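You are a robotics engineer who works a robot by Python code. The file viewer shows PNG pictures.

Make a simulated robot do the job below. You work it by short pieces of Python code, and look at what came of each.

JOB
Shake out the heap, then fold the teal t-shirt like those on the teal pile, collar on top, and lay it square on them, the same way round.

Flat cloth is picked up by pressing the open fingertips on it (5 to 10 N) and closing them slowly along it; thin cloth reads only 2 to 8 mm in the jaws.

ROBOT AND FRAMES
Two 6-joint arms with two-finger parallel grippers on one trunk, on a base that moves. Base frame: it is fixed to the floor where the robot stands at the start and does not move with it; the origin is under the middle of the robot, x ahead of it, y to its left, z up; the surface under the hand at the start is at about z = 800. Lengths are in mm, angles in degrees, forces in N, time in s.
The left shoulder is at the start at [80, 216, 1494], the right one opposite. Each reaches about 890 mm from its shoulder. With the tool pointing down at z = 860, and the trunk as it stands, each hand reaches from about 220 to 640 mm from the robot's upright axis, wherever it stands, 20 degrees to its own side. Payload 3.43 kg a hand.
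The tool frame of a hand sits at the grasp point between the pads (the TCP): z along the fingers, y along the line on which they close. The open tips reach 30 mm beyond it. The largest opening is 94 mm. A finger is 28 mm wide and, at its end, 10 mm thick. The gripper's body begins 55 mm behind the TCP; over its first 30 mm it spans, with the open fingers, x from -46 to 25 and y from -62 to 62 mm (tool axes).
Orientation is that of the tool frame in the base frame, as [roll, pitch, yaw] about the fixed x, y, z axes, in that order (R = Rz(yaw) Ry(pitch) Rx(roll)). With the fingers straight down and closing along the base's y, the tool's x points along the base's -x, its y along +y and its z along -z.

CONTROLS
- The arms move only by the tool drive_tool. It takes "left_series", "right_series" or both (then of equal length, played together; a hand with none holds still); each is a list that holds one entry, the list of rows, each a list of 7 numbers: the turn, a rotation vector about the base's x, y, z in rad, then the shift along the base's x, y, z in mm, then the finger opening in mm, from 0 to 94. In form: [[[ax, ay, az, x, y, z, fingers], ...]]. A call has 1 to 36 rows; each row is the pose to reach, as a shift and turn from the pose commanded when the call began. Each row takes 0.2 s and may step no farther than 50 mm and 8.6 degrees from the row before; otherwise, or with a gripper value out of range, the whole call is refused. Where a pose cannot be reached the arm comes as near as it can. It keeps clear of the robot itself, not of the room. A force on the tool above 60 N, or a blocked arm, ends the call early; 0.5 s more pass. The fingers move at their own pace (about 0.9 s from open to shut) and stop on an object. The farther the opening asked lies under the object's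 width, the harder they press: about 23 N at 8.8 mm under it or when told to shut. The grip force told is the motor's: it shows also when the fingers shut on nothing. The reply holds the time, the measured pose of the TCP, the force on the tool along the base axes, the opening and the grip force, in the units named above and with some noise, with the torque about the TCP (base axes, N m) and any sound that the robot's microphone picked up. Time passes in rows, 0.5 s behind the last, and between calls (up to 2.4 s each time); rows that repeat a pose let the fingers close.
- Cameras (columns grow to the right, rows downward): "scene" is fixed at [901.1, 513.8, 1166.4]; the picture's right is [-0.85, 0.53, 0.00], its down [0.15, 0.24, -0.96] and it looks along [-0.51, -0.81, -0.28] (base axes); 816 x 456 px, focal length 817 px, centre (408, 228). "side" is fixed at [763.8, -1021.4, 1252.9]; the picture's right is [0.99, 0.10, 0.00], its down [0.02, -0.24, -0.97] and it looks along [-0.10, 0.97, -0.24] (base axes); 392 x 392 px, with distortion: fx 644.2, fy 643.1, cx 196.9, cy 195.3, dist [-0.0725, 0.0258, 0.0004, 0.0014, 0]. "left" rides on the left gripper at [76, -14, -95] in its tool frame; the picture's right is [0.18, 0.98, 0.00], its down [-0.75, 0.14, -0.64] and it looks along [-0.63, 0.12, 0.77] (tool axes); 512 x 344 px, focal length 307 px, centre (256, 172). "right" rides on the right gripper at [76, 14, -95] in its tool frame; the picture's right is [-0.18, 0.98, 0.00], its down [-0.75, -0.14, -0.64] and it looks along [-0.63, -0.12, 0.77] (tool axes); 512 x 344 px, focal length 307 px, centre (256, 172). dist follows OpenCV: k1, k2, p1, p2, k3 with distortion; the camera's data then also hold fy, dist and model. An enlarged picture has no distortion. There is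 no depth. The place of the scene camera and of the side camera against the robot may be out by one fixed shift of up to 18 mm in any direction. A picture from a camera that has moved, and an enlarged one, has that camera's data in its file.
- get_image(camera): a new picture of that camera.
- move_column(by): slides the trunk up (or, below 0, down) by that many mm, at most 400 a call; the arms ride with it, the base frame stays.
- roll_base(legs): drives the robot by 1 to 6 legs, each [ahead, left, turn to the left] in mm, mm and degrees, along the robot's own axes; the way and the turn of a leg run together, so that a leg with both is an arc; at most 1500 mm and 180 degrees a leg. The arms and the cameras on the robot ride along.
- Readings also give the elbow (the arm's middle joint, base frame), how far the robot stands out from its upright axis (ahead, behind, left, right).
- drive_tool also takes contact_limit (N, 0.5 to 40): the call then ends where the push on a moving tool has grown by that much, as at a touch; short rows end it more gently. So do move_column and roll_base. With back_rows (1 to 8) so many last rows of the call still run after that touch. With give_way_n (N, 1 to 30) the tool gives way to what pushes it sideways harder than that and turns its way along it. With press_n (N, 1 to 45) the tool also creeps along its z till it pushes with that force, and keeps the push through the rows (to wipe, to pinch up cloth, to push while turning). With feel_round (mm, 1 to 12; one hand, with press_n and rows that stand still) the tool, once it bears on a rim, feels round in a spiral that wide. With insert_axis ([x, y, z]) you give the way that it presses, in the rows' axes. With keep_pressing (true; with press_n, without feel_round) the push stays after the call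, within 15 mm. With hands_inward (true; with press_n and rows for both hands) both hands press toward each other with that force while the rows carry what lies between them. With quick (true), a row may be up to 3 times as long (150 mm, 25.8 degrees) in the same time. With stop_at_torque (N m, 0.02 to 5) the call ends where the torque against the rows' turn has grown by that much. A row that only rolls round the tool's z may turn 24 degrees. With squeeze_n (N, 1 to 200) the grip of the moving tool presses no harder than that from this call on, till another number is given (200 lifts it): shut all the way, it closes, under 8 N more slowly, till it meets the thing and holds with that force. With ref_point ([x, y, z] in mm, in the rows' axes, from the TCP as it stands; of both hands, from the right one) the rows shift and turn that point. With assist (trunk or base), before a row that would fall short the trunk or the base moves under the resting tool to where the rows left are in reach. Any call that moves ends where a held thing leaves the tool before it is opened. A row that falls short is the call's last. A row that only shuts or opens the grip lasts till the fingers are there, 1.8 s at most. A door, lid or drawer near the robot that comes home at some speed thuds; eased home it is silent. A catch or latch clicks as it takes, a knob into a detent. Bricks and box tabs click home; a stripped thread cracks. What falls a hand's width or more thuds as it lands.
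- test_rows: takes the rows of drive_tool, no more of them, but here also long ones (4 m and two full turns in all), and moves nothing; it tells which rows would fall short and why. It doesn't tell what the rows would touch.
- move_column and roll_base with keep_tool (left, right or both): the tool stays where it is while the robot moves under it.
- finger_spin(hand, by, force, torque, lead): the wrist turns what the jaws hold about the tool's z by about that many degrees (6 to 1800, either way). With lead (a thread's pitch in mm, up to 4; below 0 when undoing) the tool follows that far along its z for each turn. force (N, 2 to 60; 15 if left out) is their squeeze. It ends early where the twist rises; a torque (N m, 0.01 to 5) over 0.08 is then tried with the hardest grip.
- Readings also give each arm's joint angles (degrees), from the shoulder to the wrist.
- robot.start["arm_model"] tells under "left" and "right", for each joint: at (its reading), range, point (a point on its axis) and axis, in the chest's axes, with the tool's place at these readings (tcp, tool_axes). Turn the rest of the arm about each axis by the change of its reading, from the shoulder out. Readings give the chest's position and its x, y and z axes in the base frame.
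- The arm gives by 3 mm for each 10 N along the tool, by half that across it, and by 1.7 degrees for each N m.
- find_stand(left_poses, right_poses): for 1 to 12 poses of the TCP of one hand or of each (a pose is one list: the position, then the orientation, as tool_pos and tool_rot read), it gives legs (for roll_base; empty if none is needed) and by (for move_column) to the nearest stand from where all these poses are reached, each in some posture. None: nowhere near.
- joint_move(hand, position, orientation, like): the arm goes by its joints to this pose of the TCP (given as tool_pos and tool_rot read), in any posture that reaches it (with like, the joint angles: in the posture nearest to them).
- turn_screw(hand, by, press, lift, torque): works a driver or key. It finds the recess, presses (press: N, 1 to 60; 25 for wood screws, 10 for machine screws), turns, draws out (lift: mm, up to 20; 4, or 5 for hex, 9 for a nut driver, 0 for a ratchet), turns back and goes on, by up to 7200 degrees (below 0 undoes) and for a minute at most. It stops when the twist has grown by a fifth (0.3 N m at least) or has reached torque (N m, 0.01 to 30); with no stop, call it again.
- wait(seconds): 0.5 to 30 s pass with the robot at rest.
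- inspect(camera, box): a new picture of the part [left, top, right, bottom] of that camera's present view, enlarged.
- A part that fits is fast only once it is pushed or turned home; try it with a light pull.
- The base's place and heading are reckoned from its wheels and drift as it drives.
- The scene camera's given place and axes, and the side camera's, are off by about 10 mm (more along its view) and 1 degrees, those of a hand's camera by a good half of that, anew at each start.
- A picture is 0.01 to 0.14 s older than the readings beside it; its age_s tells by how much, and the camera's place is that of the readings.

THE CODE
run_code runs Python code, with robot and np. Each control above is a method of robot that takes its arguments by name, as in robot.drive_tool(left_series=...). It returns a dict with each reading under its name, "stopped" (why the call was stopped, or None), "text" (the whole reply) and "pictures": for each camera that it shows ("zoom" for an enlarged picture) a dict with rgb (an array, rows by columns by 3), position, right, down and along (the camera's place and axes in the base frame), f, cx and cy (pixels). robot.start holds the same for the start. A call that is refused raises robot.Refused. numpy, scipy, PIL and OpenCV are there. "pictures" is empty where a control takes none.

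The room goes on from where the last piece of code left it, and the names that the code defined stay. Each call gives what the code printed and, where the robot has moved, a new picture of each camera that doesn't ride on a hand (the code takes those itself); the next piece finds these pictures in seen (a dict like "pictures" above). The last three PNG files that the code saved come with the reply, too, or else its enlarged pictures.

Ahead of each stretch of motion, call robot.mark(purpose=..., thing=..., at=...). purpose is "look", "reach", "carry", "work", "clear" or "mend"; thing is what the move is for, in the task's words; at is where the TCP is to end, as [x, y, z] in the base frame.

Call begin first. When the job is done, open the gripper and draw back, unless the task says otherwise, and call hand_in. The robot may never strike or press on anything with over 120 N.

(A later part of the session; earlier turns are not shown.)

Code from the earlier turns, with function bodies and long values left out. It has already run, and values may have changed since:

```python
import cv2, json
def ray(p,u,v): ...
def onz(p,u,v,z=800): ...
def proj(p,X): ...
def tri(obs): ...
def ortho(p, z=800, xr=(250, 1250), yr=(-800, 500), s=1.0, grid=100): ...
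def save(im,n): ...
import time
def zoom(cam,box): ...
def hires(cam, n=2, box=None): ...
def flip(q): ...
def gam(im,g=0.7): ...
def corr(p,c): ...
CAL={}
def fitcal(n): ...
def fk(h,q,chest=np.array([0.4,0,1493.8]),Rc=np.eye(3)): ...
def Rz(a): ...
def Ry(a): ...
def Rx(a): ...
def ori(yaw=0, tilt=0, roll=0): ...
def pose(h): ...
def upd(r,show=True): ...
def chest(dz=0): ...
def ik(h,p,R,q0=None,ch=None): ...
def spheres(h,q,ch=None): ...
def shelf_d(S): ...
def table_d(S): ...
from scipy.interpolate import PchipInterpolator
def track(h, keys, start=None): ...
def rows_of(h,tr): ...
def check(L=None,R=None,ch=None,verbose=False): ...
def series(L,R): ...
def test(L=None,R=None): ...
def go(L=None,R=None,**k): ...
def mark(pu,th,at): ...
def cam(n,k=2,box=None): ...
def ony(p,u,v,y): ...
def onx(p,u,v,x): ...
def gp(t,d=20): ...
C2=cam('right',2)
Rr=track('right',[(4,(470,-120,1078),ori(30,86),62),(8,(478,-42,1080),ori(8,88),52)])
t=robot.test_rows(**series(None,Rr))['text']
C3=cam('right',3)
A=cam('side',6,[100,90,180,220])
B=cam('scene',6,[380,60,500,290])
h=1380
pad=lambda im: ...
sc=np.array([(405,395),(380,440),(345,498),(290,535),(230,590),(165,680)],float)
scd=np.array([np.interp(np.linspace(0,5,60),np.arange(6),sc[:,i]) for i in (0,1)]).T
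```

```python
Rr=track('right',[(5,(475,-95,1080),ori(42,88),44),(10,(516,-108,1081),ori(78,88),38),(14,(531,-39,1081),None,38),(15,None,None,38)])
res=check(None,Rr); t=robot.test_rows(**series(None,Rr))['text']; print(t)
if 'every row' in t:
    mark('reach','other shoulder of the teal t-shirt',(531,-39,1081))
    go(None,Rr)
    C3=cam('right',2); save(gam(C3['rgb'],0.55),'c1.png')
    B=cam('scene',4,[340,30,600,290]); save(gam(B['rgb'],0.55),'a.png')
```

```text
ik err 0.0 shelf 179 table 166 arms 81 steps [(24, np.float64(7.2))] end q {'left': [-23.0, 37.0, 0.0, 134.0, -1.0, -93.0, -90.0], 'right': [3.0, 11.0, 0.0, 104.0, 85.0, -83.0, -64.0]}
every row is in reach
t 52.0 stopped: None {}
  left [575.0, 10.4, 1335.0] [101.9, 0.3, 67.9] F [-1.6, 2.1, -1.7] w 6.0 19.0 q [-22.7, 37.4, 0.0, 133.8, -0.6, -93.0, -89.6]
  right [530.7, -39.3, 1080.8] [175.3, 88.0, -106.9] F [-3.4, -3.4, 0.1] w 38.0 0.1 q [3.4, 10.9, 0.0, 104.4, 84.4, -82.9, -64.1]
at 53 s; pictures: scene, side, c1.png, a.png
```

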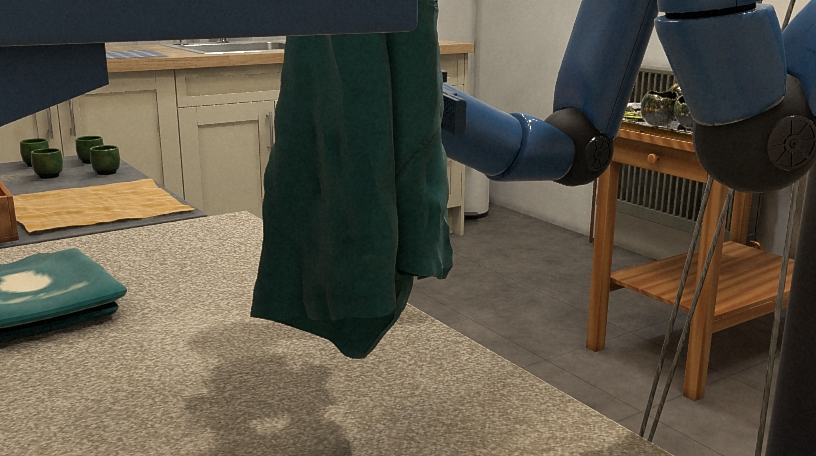

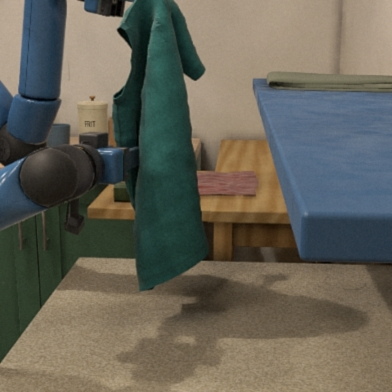

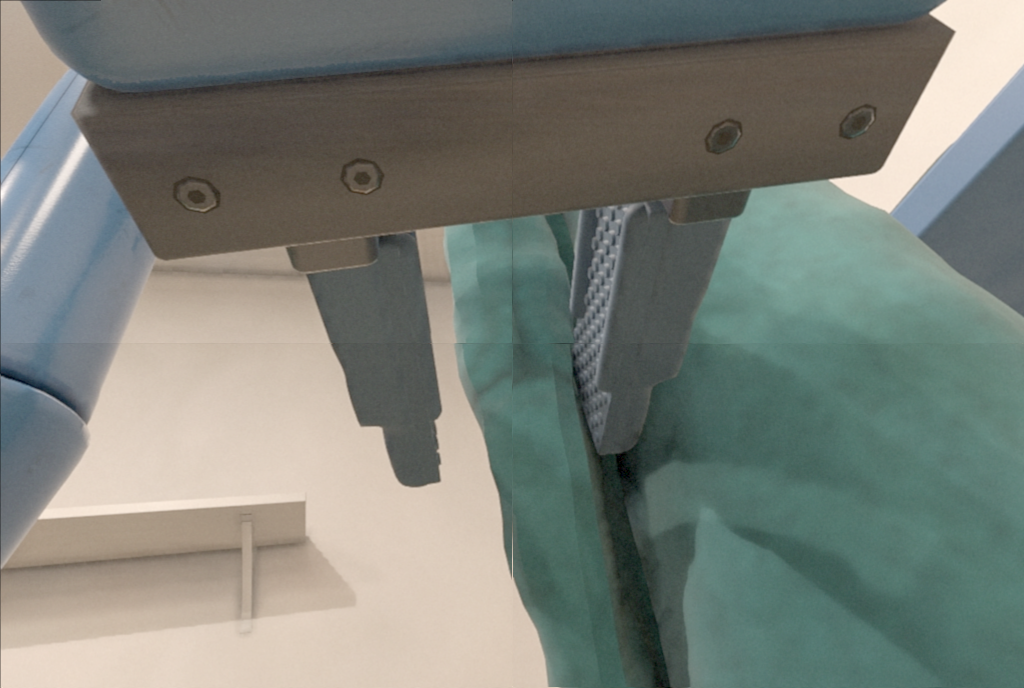

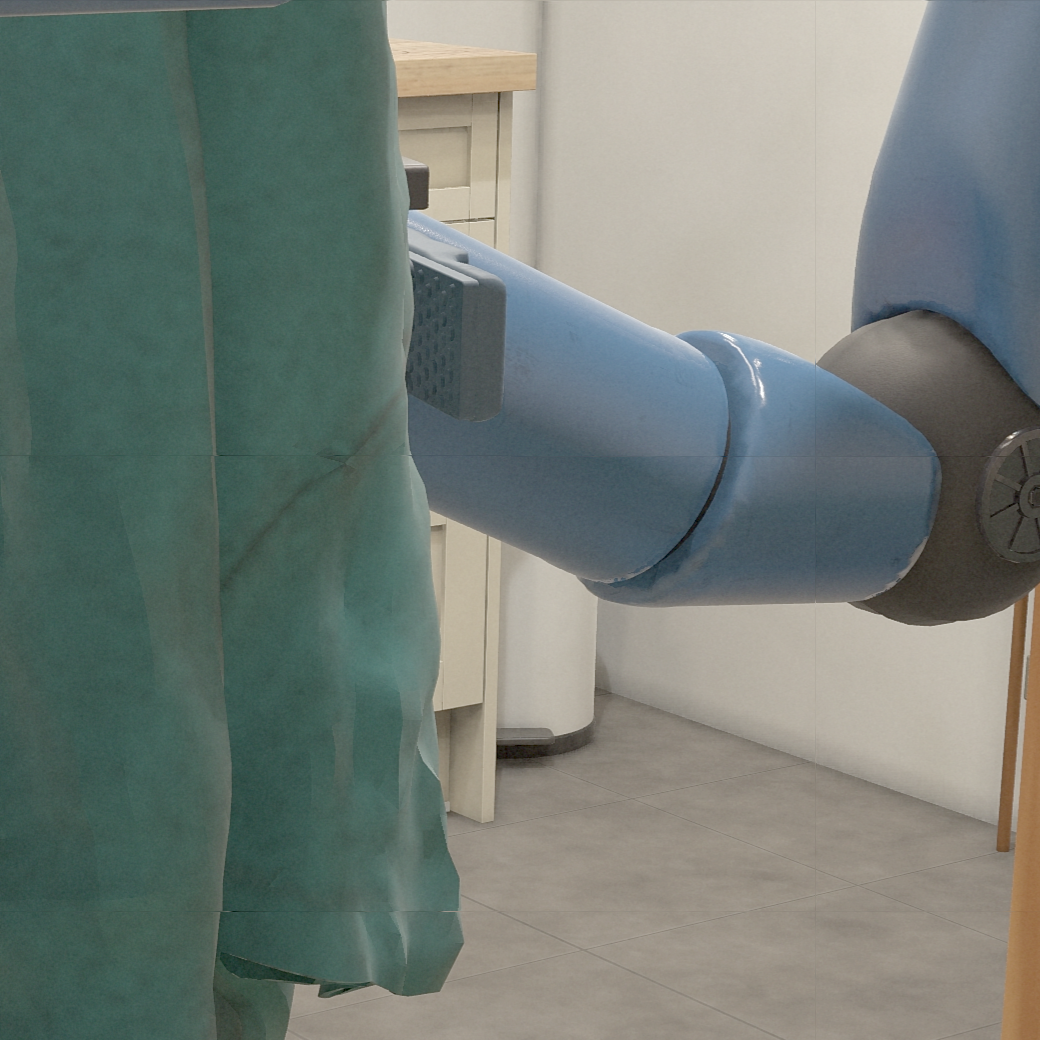

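```python
p0,R0=pose('right')
for z in (1081,1086,1090): print((onz(C3,550,370,z)-p0)@R0)
Rr=track('right',[(1,p0+R0[:,2]*3,None,38),(5,None,None,0),(6,None,None,0)])
go(None,Rr)
C3=cam('right',2); save(gam(C3['rgb'],0.55),'c1.png')
print(np.linalg.norm(gp(pose('left'))-gp(pose('right'))))
```

```text
[-0.49697711 -8.66462791  7.81713997]
[ -5.75271078 -10.23945106  14.94805876]
[ -9.95729772 -11.49930958  20.6527938 ]
t 60.4 stopped: None {}
  left [575.1, 10.4, 1335.0] [101.9, 0.3, 67.9] F [-1.6, 2.3, -1.6] w 6.0 18.6 q [-22.7, 37.4, 0.0, 133.8, -0.6, -93.0, -89.6]
  right [531.2, -36.5, 1081.3] [173.0, 88.1, -109.2] F [-4.8, -3.1, -0.7] w 2.8 8.8 q [3.0, 10.9, 0.0, 104.4, 84.3, -82.5, -63.9]
257.5990697207889
at 60 s; pictures: scene, side, c1.png
```

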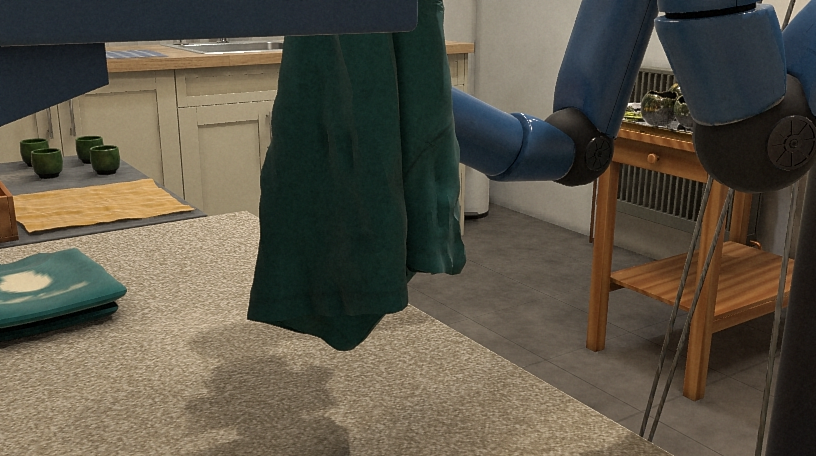

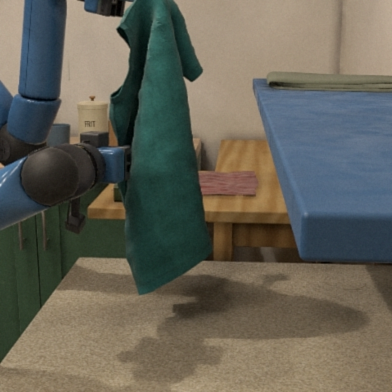

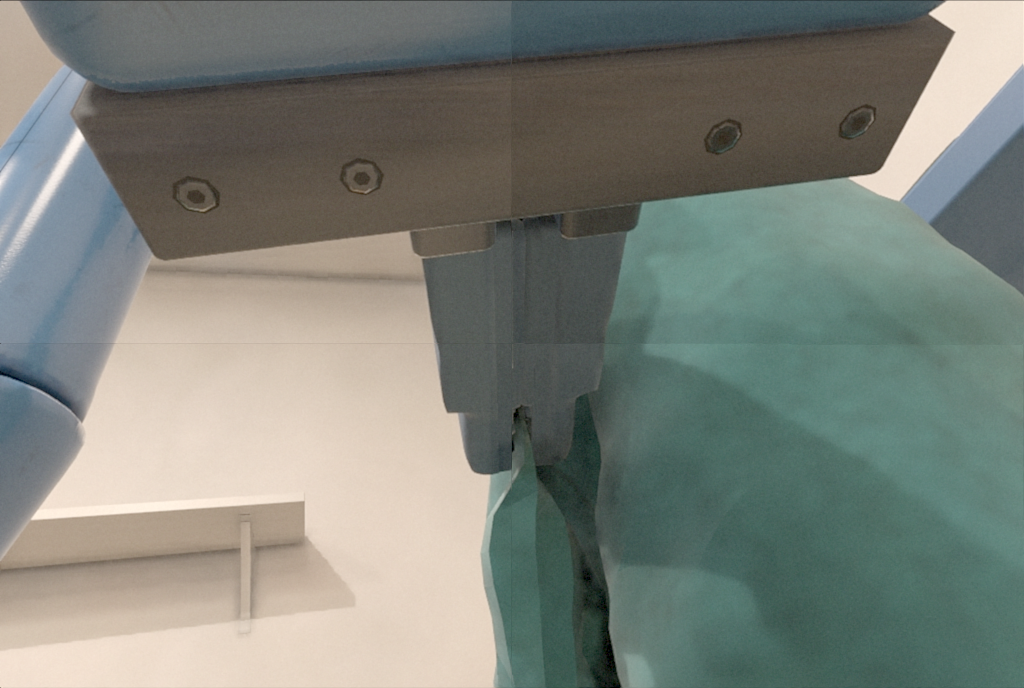

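```python
Ll=track('left',[(5,(575,45,1320),ori(-18,77,-90),0),(15,(565,102,1265),ori(-8,72,-90),0),(16,None,None,0)])
Rr=track('right',[(4,(512,-78,1108),ori(66,86,14),0),(9,(520,-135,1185),ori(40,80,50),0),(15,(565,-161,1265),ori(8,72,90),0),(16,None,None,0)])
print([round(np.linalg.norm(gp(a)-gp(b))) for a,b in zip(Ll,Rr)])
res=check(Ll,Rr); t=robot.test_rows(**series(Ll,Rr))['text']; print(t)
if 'every row' in t and max(np.linalg.norm(gp(a)-gp(b)) for a,b in zip(Ll,Rr))<262:
    mark('work','shake out the teal t-shirt',(565,-161,1265))
    go(Ll,Rr)
```

```text
[255, 252, 247, 243, 238, 233, 229, 227, 227, 229, 233, 239, 247, 254, 258, 258]
ik err 0.0 shelf 189 table 184 arms 166 steps [(11, np.float64(1.1)), (21, np.float64(8.4))] end q {'left': [-17.0, 27.0, 0.0, 140.0, -8.0, -95.0, -88.0], 'right': [-5.0, 26.0, 0.0, 142.0, 2.0, -96.0, -91.0]}
every row is in reach
t 64.1 stopped: None {}
  left [565.0, 101.7, 1265.2] [107.9, 0.3, 81.8] F [1.6, 0.6, 0.0] w 6.0 18.6 q [-16.4, 26.7, 0.0, 140.2, -7.7, -94.9, -87.8]
  right [564.9, -161.9, 1264.6] [-108.2, -0.2, -82.3] F [-4.0, -0.6, 1.9] w 2.8 9.0 q [-5.5, 26.1, 0.0, 142.3, 2.1, -96.6, -90.6]
at 64 s; pictures: scene, side
```

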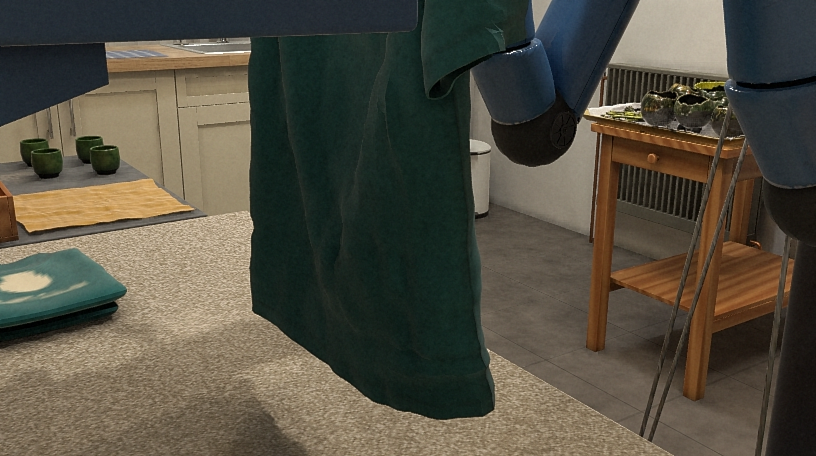

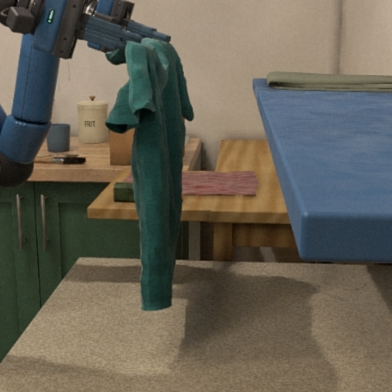

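```python
A=cam('side',4,[60,0,230,330]); B=cam('scene',3,[220,0,560,440])
h=1320
pad=lambda im:np.pad(im,((0,h-im.shape[0]),(0,0),(0,0)))
save(gam(np.hstack([pad(A['rgb']),pad(B['rgb'])]),0.5),'a.png')
L2=cam('left',2); C2=cam('right',2); save(gam(L2['rgb'],0.6),'l1.png'); save(gam(C2['rgb'],0.6),'c1.png')
```

```text
at 66 s; pictures: a.png, l1.png, c1.png
```

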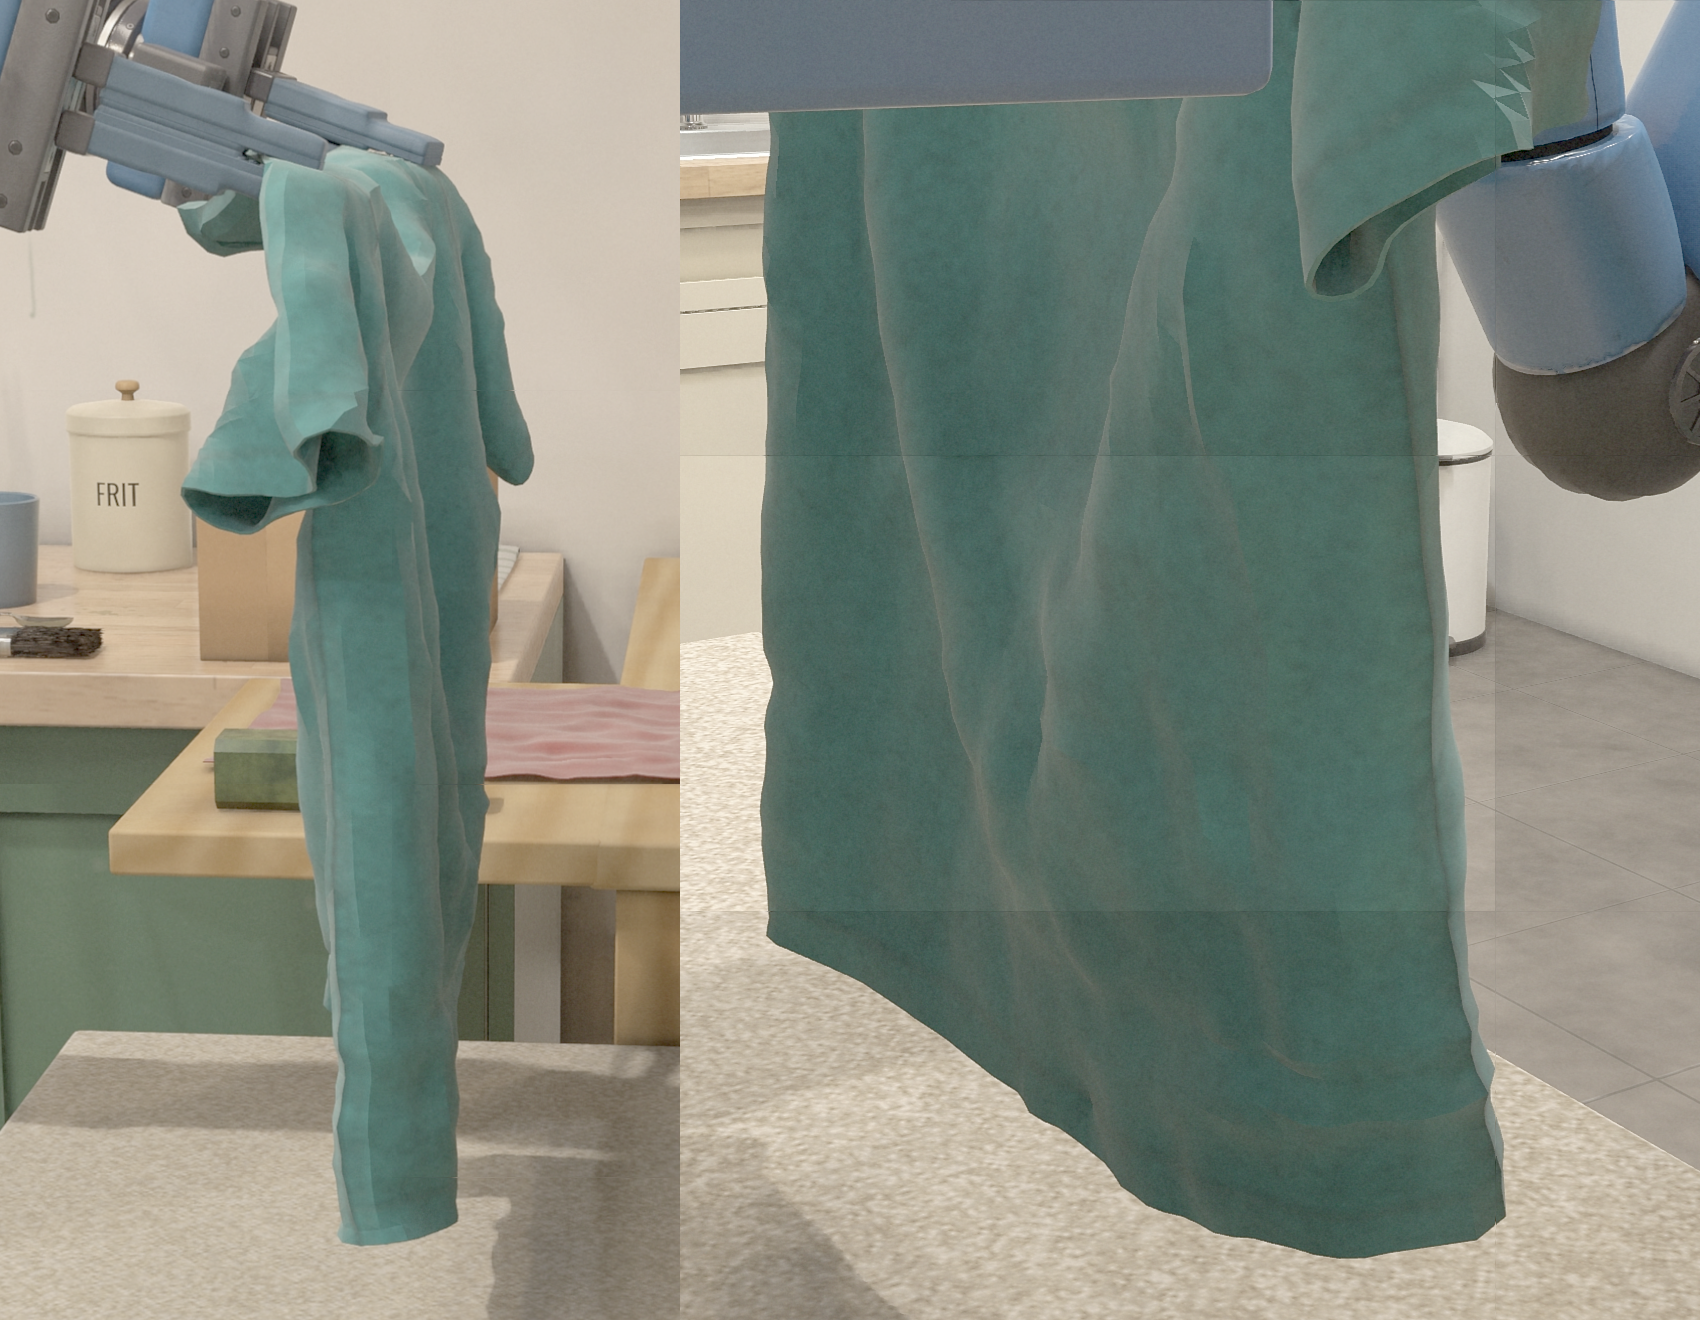

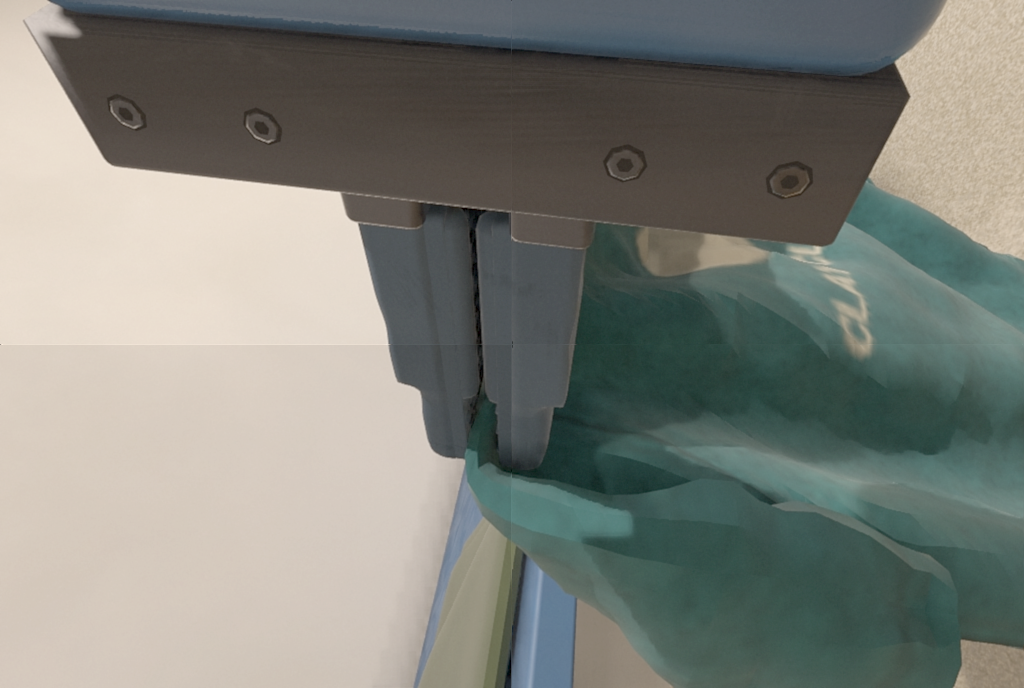

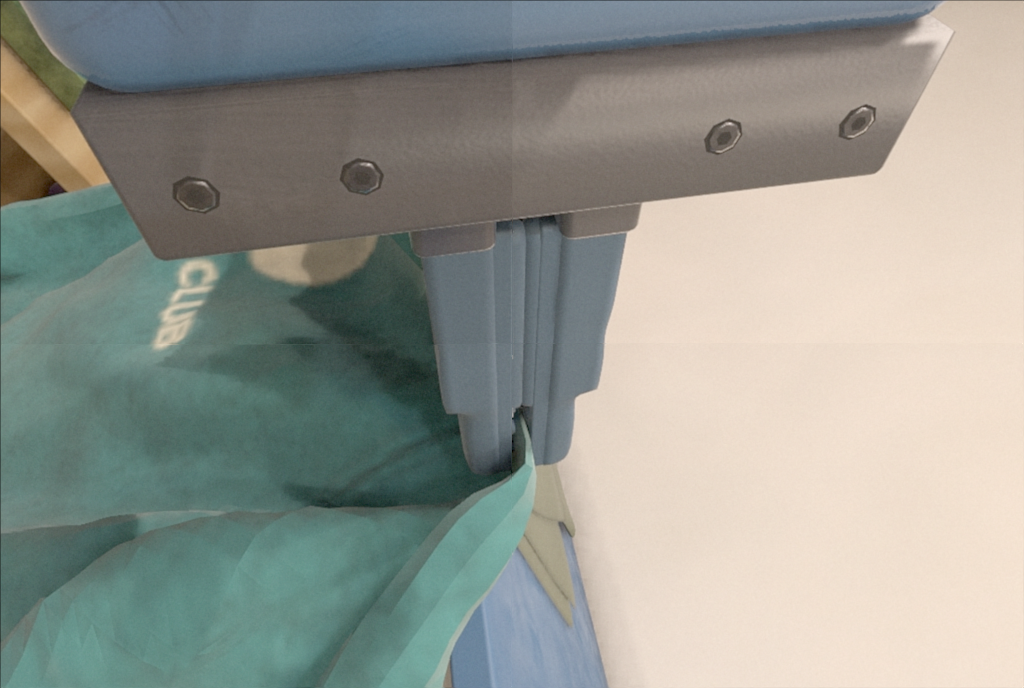

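```python
print([onx(B,u,v,595).round() for u,v in [(88,935),(825,1215)]], ony(A,400,1243,-190).round())
def sim(paths,drag,lin,mu=0.6,N=14,Lc=365.,tau=0.08,extra=3):
    # paths: (M,K,2) fingertip x,z per row, first is the start
    M,K,_=paths.shape; dt=0.004; l=Lc/N
    x=np.zeros((M,N+1,2)); x[:,:,0]=paths[:,0,0:1]; x[:,:,1]=paths[:,0,1:2]-l*np.arange(N+1)
    v=np.zeros_like(x); h1=paths[:,0].copy(); h2=h1.copy(); hist=[]; maxx=np.zeros(M); minx=np.full(M,1e4); land=np.full(M,np.nan)
    n=int((K-1+extra)*0.2/dt)
    for s in range(n):
        t=s*dt/0.2; i=min(int(t),K-2); a=min(t-i,1)
        h1+=(paths[:,i]*(1-a)+paths[:,i+1]*a-h1)*dt/tau; h2+=(h1-h2)*dt/tau
        tg=np.gradient(x,axis=1); tg/=np.linalg.norm(tg,axis=2,keepdims=True)+1e-9
        nr=np.stack([-tg[...,1],tg[...,0]],-1); vn=(v*nr).sum(-1,keepdims=True)
        v=v-dt*(drag*1e-3*np.abs(vn)*vn*nr+lin*v); v[...,1]-=9810*dt
        y=x+v*dt; y[:,0]=h2
        c=y[:,:-2]-2*y[:,1:-1]+y[:,2:]; k=0.004; y[:,1:-1]+=2*k*c; y[:,2:]-=k*c; y[:,:-2]-=k*c; y[:,0]=h2
        for it in range(8):
            for o in (0,1):
                d=y[:,o+1::2]-y[:,o:-1:2]; L=np.linalg.norm(d,axis=2,keepdims=True); c=0.5*(L-l)/L*d
                y[:,o:-1:2]+=c; y[:,o+1::2]-=c
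                if o==0: y[:,1]+=-c[:,0]; y[:,0]=h2
        pen=np.maximum(803-y[...,1],0); y[...,1]+=pen
        dx=y[...,0]-x[...,0]; y[...,0]-=np.sign(dx)*np.minimum(np.abs(dx),mu*pen); y[:,0]=h2
        m=np.isnan(land)&(pen[:,-1]>0); land[m]=y[m,-1,0]
        v=(y-x)/dt; x=y; maxx=np.maximum(maxx,x[:,-1,0]); minx=np.minimum(minx,x[:,-1,0])
        if s%25==0: hist.append(x.copy())
    return x,land,maxx,minx,np.array(hist)
import matplotlib; matplotlib.use('Agg'); import matplotlib.pyplot as plt
cands=[[(592,1255),(590,1300),(690,1300),(690,1300),(590,1290),(575,1250),(690,1200),(760,1080),(730,970),(650,900),(560,860),(490,835)],
[(592,1255),(575,1270),(575,1270),(680,1215),(770,1100),(790,1020),(720,920),(630,870),(560,850),(520,840),(500,835),(490,835)],
[(592,1255),(680,1270),(690,1270),(600,1270),(565,1260),(640,1230),(730,1140),(780,1030),(720,920),(630,870),(550,850),(490,835)],
[(592,1255),(690,1270),(690,1270),(570,1270),(570,1260),(690,1230),(740,1100),(720,970),(650,890),(580,860),(530,850),(490,835)]]
fig,ax=plt.subplots(4,3,figsize=(15,13))
for j,(dr,li) in enumerate([(0,0.5),(2.5,0.3),(6,1.0)]):
    x,land,mx,mn,hist=sim(np.array(cands,float),dr,li); print(dr,li,land.round(),mx.round(),mn.round(),x[:,-1,0].round())
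    for i in range(4):
        for k,hh in enumerate(hist): ax[i,j].plot(hh[i,:,0],hh[i,:,1],color=plt.cm.jet(k/len(hist)))
        ax[i,j].plot([750,1090],[1165,1165],'k',lw=4); ax[i,j].set_aspect('equal'); ax[i,j].set_xlim(300,1100)
plt.tight_layout(); plt.savefig('s.png',dpi=80); plt.close()
```

```text
[array([ 595., -279.,  833.]), array([595., 157., 926.])] [ 621. -190.  887.]
Traceback (most recent call last):
  File "code35", line 28, in <module>
    import matplotlib; matplotlib.use('Agg'); import matplotlib.pyplot as plt
    ^^^^^^^^^^^^^^^^^
ModuleNotFoundError: No module named 'matplotlib'
at 66 s; pictures: none, as the robot has not moved
```

```python
def drawsim(cands,params):
    im=np.full((len(cands)*300,len(params)*450,3),255,np.uint8)
    for j,(dr,li) in enumerate(params):
        x,land,mx,mn,hist=sim(np.array(cands,float),dr,li); print(dr,li,'land',land.round(),'max',mx.round(),'min',mn.round(),'end',x[:,-1,0].round())
        for i in range(len(cands)):
            f=lambda P:np.stack([(P[...,0]-250)*.5+j*450,(1380-P[...,1])*.5+i*300],-1).astype(np.int32)
            for k,hh in enumerate(hist):
                c=cv2.applyColorMap(np.array([[int(255*k/len(hist))]],np.uint8),cv2.COLORMAP_JET)[0,0][::-1]
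                cv2.polylines(im,[f(hh[i])],False,[int(a) for a in c],1,cv2.LINE_AA)
            cv2.polylines(im,[f(np.array([[750,1172],[1090,1172]]))],False,(0,0,0),8); cv2.polylines(im,[f(np.array([[385,798],[1090,798]]))],False,(0,0,0),2)
    save(im,'s.png')
cands=[[(592,1255),(590,1300),(690,1300),(690,1300),(590,1290),(575,1250),(690,1200),(760,1080),(730,970),(650,900),(560,860),(490,835)],
[(592,1255),(575,1270),(575,1270),(680,1215),(770,1100),(790,1020),(720,920),(630,870),(560,850),(520,840),(500,835),(490,835)],
[(592,1255),(680,1270),(690,1270),(600,1270),(565,1260),(640,1230),(730,1140),(780,1030),(720,920),(630,870),(550,850),(490,835)],
[(592,1255),(690,1270),(690,1270),(570,1270),(570,1260),(690,1230),(740,1100),(720,970),(650,890),(580,860),(530,850),(490,835)]]
drawsim(cands,[(0,0.5),(2.5,0.3),(6,1.0)])
```

```text
0 0.5 land [526. 607. 550. 523.] max [787. 678. 775. 782.] min [453. 537. 435. 432.] end [536. 537. 537. 536.]
2.5 0.3 land [539. 601. 555. 538.] max [768. 648. 759. 764.] min [496. 537. 479. 475.] end [517. 537. 537. 485.]
6 1.0 land [557. 593. 564. 553.] max [737. 612. 731. 736.] min [485. 485. 528. 485.] end [485. 485. 537. 485.]
at 66 s; pictures: s.png
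```

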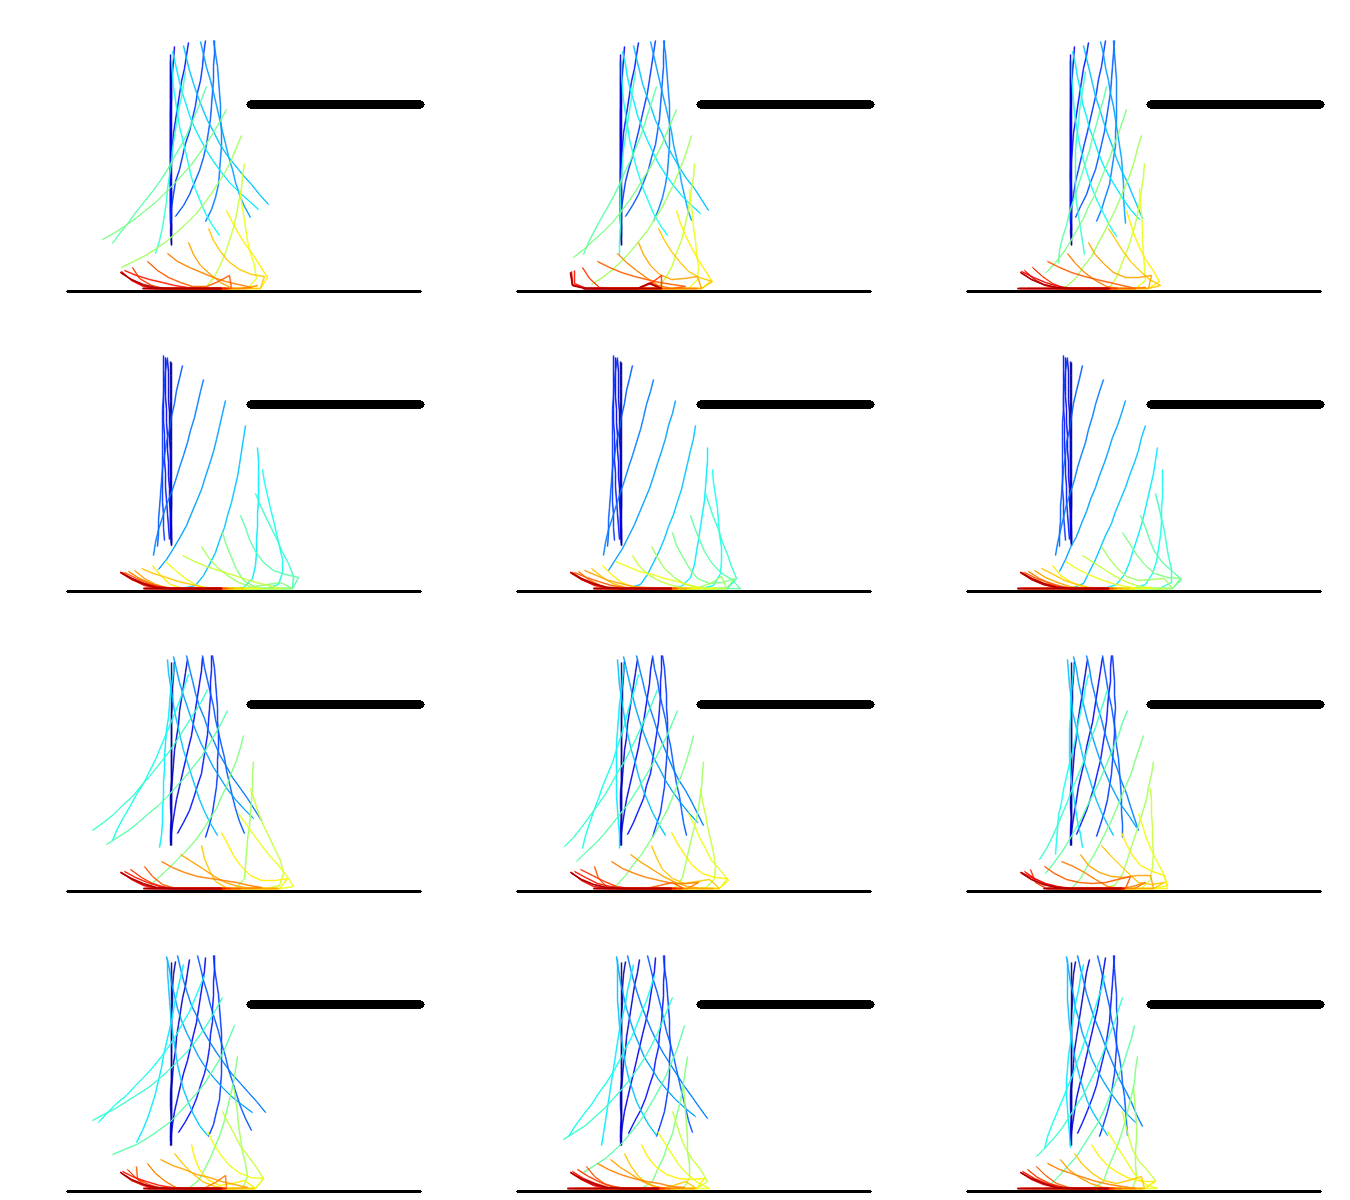

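```python
rng=np.random.default_rng(0)
def legal(Pp):
    Pp=Pp.copy()
    Pp[...,1]=np.clip(Pp[...,1],1000,1330)
    Pp[...,0]=np.maximum(Pp[...,0],565)
    hi=Pp[...,1]>1120
    Pp[...,0]=np.where(hi,np.minimum(Pp[...,0],712),np.minimum(Pp[...,0],760))
    return Pp
def full(Q):
    M=len(Q); st=np.tile([[592,1256.]],(M,1,1)); en=np.tile([[640,1010.]],(M,1,1))
    return np.concatenate([st,legal(Q),en],1)
def score(Q):
    F=full(Q); s=[]
    for dr,li,tau in [(0.3,0.6,0.06),(3,0.5,0.1),(1.5,1.2,0.08)]:
        x,land,mx,mn,h=sim(F,dr,li,tau=tau,N=10,extra=1.5)
        s.append(x[:,-1,0]-0.5*np.maximum(0,x[:,:,0].max(1)-x[:,-1,0])-0.3*np.maximum(0,430-mn))
    st=np.linalg.norm(np.diff(F,axis=1),axis=2)
    return np.min(s,0)*0.6+np.mean(s,0)*0.4-2*np.maximum(st-135,0).sum(1)-0.03*st.sum(1)
mu=np.array([(690,1260),(700,1260),(600,1260),(565,1250),(650,1230),(712,1210),(712,1200),(712,1090)],float); sd=np.full_like(mu,35)
t=time.time()
for it in range(14):
    Q=legal(mu+sd*rng.standard_normal((160,)+mu.shape)); s=score(Q); i=np.argsort(-s)[:20]
    mu=Q[i].mean(0); sd=0.7*Q[i].std(0)+0.3*sd
    if time.time()-t>80: break
print(it,s[i].mean(),mu.round().tolist())
drawsim(full(mu[None]).tolist(),[(0,0.5),(2.5,0.3),(6,1.0)])
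```

```text
13 797.3110128879522 [[675.0, 1257.0], [669.0, 1260.0], [567.0, 1254.0], [607.0, 1242.0], [637.0, 1223.0], [711.0, 1206.0], [711.0, 1223.0], [690.0, 1123.0]]
0 0.5 land [894.] max [925.] min [479.] end [796.]
2.5 0.3 land [847.] max [849.] min [511.] end [832.]
6 1.0 land [759.] max [766.] min [549.] end [766.]
at 66 s; pictures: s.png
```

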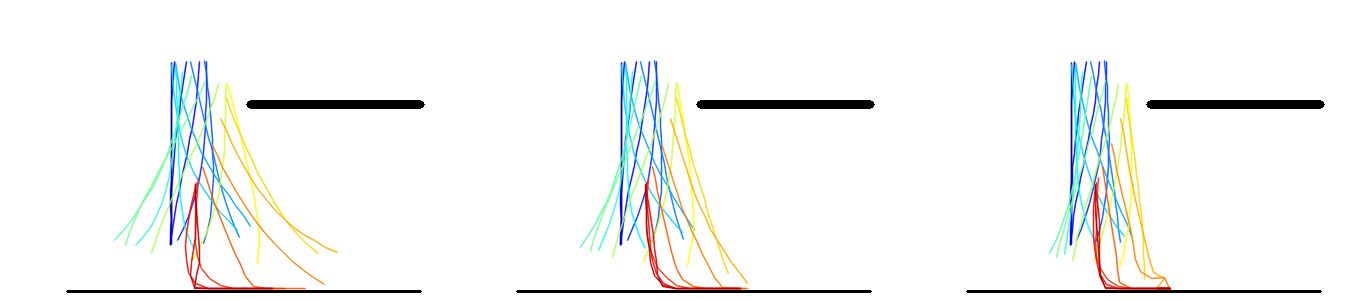

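```python
YC=-30
def both(tips,tilt=72,half=134.0,yaw=8,g=0):
    L=[];R=[]
    for k,t in enumerate(tips):
        ti=t[2] if len(t)>2 else tilt
        for s,out in((1,L),(-1,R)):
            Rm=ori(-s*yaw,ti,-s*90); c=np.array([t[0],YC+s*(half-1.3),t[1]])
            out.append((c-30*Rm[:,2],Rm,g))
    return L,R
print(gp(pose('left'),30),gp(pose('right'),30))
shake=[(680,1275),(690,1262),(590,1275),(585,1250),(650,1262),(705,1240)]
Ll,Rr=both(shake,half=133)
print(np.linalg.norm(gp(Ll[0])-gp(Rr[0])))
res=check(Ll,Rr); t=robot.test_rows(**series(Ll,Rr))['text']; print(t)
if 'every row' in t:
    mark('work','shake out the teal t-shirt',Rr[-1][0])
    t0=robot.get_image(camera='side').get('clock'); 
    r=go(Ll,Rr,quick=True); print(t0,r['clock'],r['pictures'].keys())
    pics=r['pictures']
    if 'side' not in pics: pics={'side':robot.get_image(camera='side')['pictures']['side']}
    print(pics['side']['age_s']); SW=corr(pics['side'],CAL['side'])
    save(gam(cv2.resize(SW['rgb'],None,fx=2,fy=2,interpolation=cv2.INTER_CUBIC)),'a.png')
```

```text
[ 593.24907966   97.5804675  1255.97942786] [ 593.14657266 -158.11391871 1255.23000953]
266.04722969122145
ik err 0.0 shelf 113 table 193 arms 191 steps [(101, np.float64(0.4)), (101, np.float64(0.4))] end q {'left': [-12.0, 33.0, 0.0, 119.0, -3.0, -80.0, -88.0], 'right': [-3.0, 32.0, 0.0, 120.0, 5.0, -81.0, -92.0]}
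every row is in reach
t 68.6 stopped: None {}
  left [679.6, 105.7, 1247.4] [108.2, -0.4, 82.3] F [-0.4, 2.0, -0.9] w 6.0 19.2 q [-11.7, 33.2, 0.0, 117.9, -4.0, -79.3, -88.3]
  right [679.4, -164.3, 1248.7] [-107.9, 0.1, -81.7] F [-3.1, -0.7, 2.2] w 2.9 9.1 q [-3.2, 32.4, 0.0, 119.6, 4.9, -80.0, -92.4]
None 68.6 dict_keys([])
0.11
at 69 s; pictures: scene, side, a.png
```

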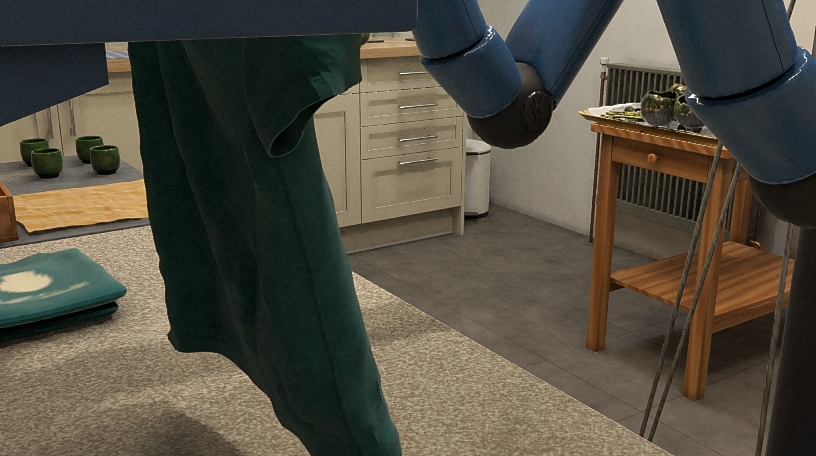

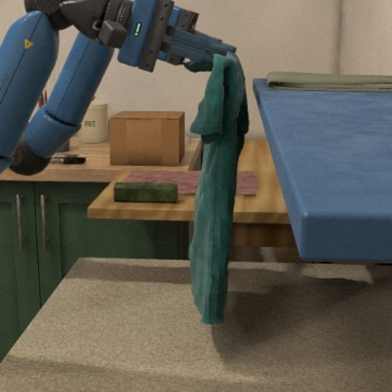

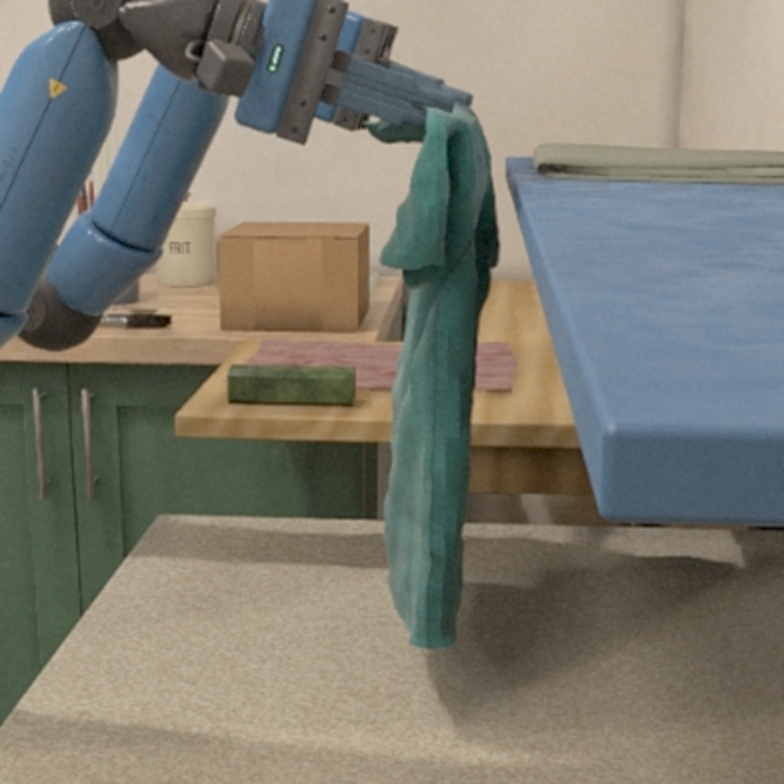

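```python
def dens(keys,step=40):
    k=np.array(keys,float); d=np.r_[0,np.cumsum(np.maximum(np.linalg.norm(np.diff(k[:,:2],axis=0),axis=1)/step,np.abs(np.diff(k[:,2]))/7.5))]
    n=int(np.ceil(d[-1])); return PchipInterpolator(d,k)(np.linspace(0,d[-1],n+1))[1:]
fw=dens([(708,1132,72),(765,1130,98),(830,1128,113),(905,1127,115)])
bk=dens([(905,1127,115),(830,1128,113),(765,1125,98),(680,1080,78),(600,1000,62),(530,915,55),(480,850,55),(462,818,55)])
path=np.vstack([np.linspace((708,1238),(708,1132),6),fw[:,:2],fw[-1:,:2].repeat(3,0),bk[:,:2]])
for m in (0.3,0.6,1.0):
    x,land,mx,mn,h=sim(path[None],3,0.8,mu=m,N=18); print(m,mx,x[0,-1],x[0,:,0].max())
# finer shelf check with the gripper's corners
def grip_pts(t):
    pts=[(x,y,z) for x in(-46,25) for y in(-62,62) for z in(-55,-85)]+[(x,y,z) for x in(-14,14) for y in(-18,18) for z in(30,0,-55)]+[(x,y,z) for x in(-46,40) for y in(-52,52) for z in(-85,-150)]+[(x,y,z) for x in(-50,50) for y in(-50,50) for z in(-170,-245)]
    return t[0]+np.array(pts)@t[1].T
def shelf_fine(tr): return min(shelf_d(np.c_[grip_pts(t),np.zeros(len(grip_pts(t)))]) for t in tr)
def both2(tips,half=133.):
    L=[];R=[]
    for t in tips:
        for s,out in((1,L),(-1,R)):
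            y=YC+s*(half-1.3); yw=np.degrees(np.arctan2(y-s*215.7,t[0]-80)); 
            yw=np.interp(t[2],[72,90],[-s*8,yw])
            Rm=ori(yw,t[2],-s*90); out.append((np.array([t[0],y,t[1]])-30*Rm[:,2],Rm,0))
    return L,R
Ll,Rr=both2(np.vstack([fw,bk])); print(len(fw),len(bk),'shelf',shelf_fine(Ll),shelf_fine(Rr))
res=check(Ll,Rr,ch=chest(-106),verbose=True)
```

```text
0.3 [851.82786308] [778.25607385 803.        ] 798.5338516281511
0.6 [838.02962618] [786.39399712 803.        ] 806.6717748966925
1.0 [828.53913293] [787.95958529 803.        ] 808.2373630632537
8 16 shelf 10.843601353659778 10.843601353659778
0 [  0.  80. 150. 193.] [-11.  30.   0. 117.  -2. -68. -89.] [ -4.  29.   0. 119.   3. -69. -92.]
1 [  0.  72. 133. 193.] [-10.  27.   0. 114.  -1. -55. -89.] [ -4.  27.   0. 115.   1. -56. -91.]
2 [  0.  59. 120. 192.] [-10.  26.   0. 109.   0. -42. -90.] [ -5.  25.   0. 110.   0. -43. -90.]
3 [  0.  43. 109. 190.] [ -9.  27.   0. 102.   0. -29. -90.] [ -4.  26.   0. 103.   0. -29. -90.]
4 [  0.  21. 102. 187.] [ -9.  29.   0.  90.   0. -12. -90.] [ -4.  28.   0.  92.   0. -12. -90.]
5 [  0.   3.  85. 184.] [ -9.  35.   0.  77.  -0.   1. -90.] [ -4.  33.   0.  79.  -2.   0. -88.]
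6 [  0.   5. 112. 183.] [ -8.  41.   0.  65.  -0.   9. -90.] [ -4.  40.   0.  67.  -0.   8. -90.]
7 [  0.   6. 149. 182.] [ -8.  50.   0.  48.  -0.  18. -90.] [ -4.  48.   0.  51.  -0.  16. -90.]
8 [  0.   4. 111. 183.] [ -8.  41.   0.  65.  -0.   8. -90.] [ -4.  40.   0.  67.  -0.   7. -90.]
9 [  0.   4.  88. 184.] [ -9.  34.   0.  78.  -1.   1. -89.] [ -4.  33.   0.  80.   4.  -0. -94.]
10 [  0.  21. 102. 187.] [ -9.  29.   0.  91.   0. -13. -90.] [ -4.  28.   0.  92.   0. -13. -90.]
11 [  0.  44. 108. 190.] [ -9.  26.   0. 102.   0. -30. -90.] [ -4.  25.   0. 104.   0. -30. -90.]
12 [  0.  70. 112. 192.] [-10.  24.   0. 111.   0. -43. -90.] [ -5.  23.   0. 112.   0. -44. -90.]
13 [  0.  95. 113. 194.] [-11.  22.   0. 117.  -1. -55. -89.] [ -4.  21.   0. 119.   2. -56. -91.]
14 [  0. 119. 140. 193.] [-12.  20.   0. 123.  -3. -65. -88.] [ -4.  19.   0. 124.   3. -66. -92.]
15 [  0. 142. 138. 191.] [-13.  17.   0. 127.  -5. -73. -87.] [ -4.  16.   0. 128.   4. -73. -93.]
16 [  0. 167. 160. 189.] [-14.  14.   0. 130.  -6. -78. -86.] [ -4.  13.   0. 131.   4. -79. -92.]
17 [  0. 194. 177. 188.] [-15.  11.   0. 132.  -6. -81. -86.] [ -5.   9.   0. 134.   3. -81. -92.]
18 [  0. 223. 154. 186.] [-16.   6.   0. 134.  -7. -82. -85.] [ -5.   5.   0. 136.   3. -82. -92.]
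19 [  0. 253. 129. 185.] [-17.   1.   0. 135.  -8. -81. -83.] [ -6.  -0.   0. 137.   2. -81. -92.]
20 [  0. 287. 101. 185.] [-19.  -5.   0. 136.  -9. -77. -82.] [ -6.  -7.   0. 138.   2. -76. -92.]
21 [  0. 323.  71. 185.] [-21. -11.   0. 136. -11. -71. -79.] [ -7. -14.   0. 138.   1. -69. -91.]
22 [  0. 359.  41. 185.] [-23. -17.   0. 135. -13. -64. -76.] [ -7. -20.   0. 137.   1. -62. -91.]
23 [  0. 393.   8. 185.] [-24. -22.   0. 132. -16. -57. -72.] [ -8. -25.   0. 134.  -0. -54. -90.]
ik err 0.0 shelf 3 table 8 arms 182 steps [(110, np.float64(8.5)), (112, np.float64(8.5))] end q {'left': [-24.0, -22.0, 0.0, 132.0, -16.0, -57.0, -72.0], 'right': [-8.0, -25.0, 0.0, 134.0, -0.0, -54.0, -90.0]}
at 69 s; pictures: none, as the robot has not moved
```

```python
mark('work','lay the teal t-shirt out flat',(878,-162,1114))
upd(robot.move_column(by=-106))
Ll,Rr=both2(fw)
res=check(Ll,Rr); t=robot.test_rows(**series(Ll,Rr))['text']; print(t)
if 'every row' in t:
    go(Ll,Rr)
    A=cam('side',3,[130,130,392,392]); save(gam(A['rgb'],0.6),'a.png')
```

```text
t 70.5 stopped: None {}
  left [679.7, 106.3, 1142.4] [108.2, -0.4, 82.3] F [0.0, 1.0, -0.5] w 6.0 18.7 q [-11.6, 33.4, 0.0, 118.0, -3.9, -79.6, -88.4]
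  right [679.5, -164.5, 1142.8] [-107.8, 0.1, -81.7] F [-2.9, -1.7, 1.6] w 2.8 9.3 q [-3.2, 32.5, 0.0, 119.7, 4.9, -80.1, -92.4]
ik err 0.0 shelf 3 table 84 arms 182 steps [(39, np.float64(8.3)), (39, np.float64(8.3))] end q {'left': [-8.0, 50.0, 0.0, 48.0, -0.0, 17.0, -90.0], 'right': [-4.0, 48.0, 0.0, 51.0, -0.0, 16.0, -90.0]}
every row is in reach
t 73.6 stopped: None {}
  left [875.1, 105.5, 1115.2] [65.0, 0.1, 81.9] F [2.3, 2.0, -0.4] w 6.0 18.9 q [-7.8, 48.9, 0.0, 49.8, -0.6, 16.3, -89.3]
  right [875.6, -163.8, 1114.6] [-65.1, -0.3, -86.5] F [-3.2, -0.6, 1.9] w 2.9 9.2 q [-3.7, 47.5, 0.0, 52.4, 0.2, 15.0, -90.6]
at 74 s; pictures: scene, side, a.png
```

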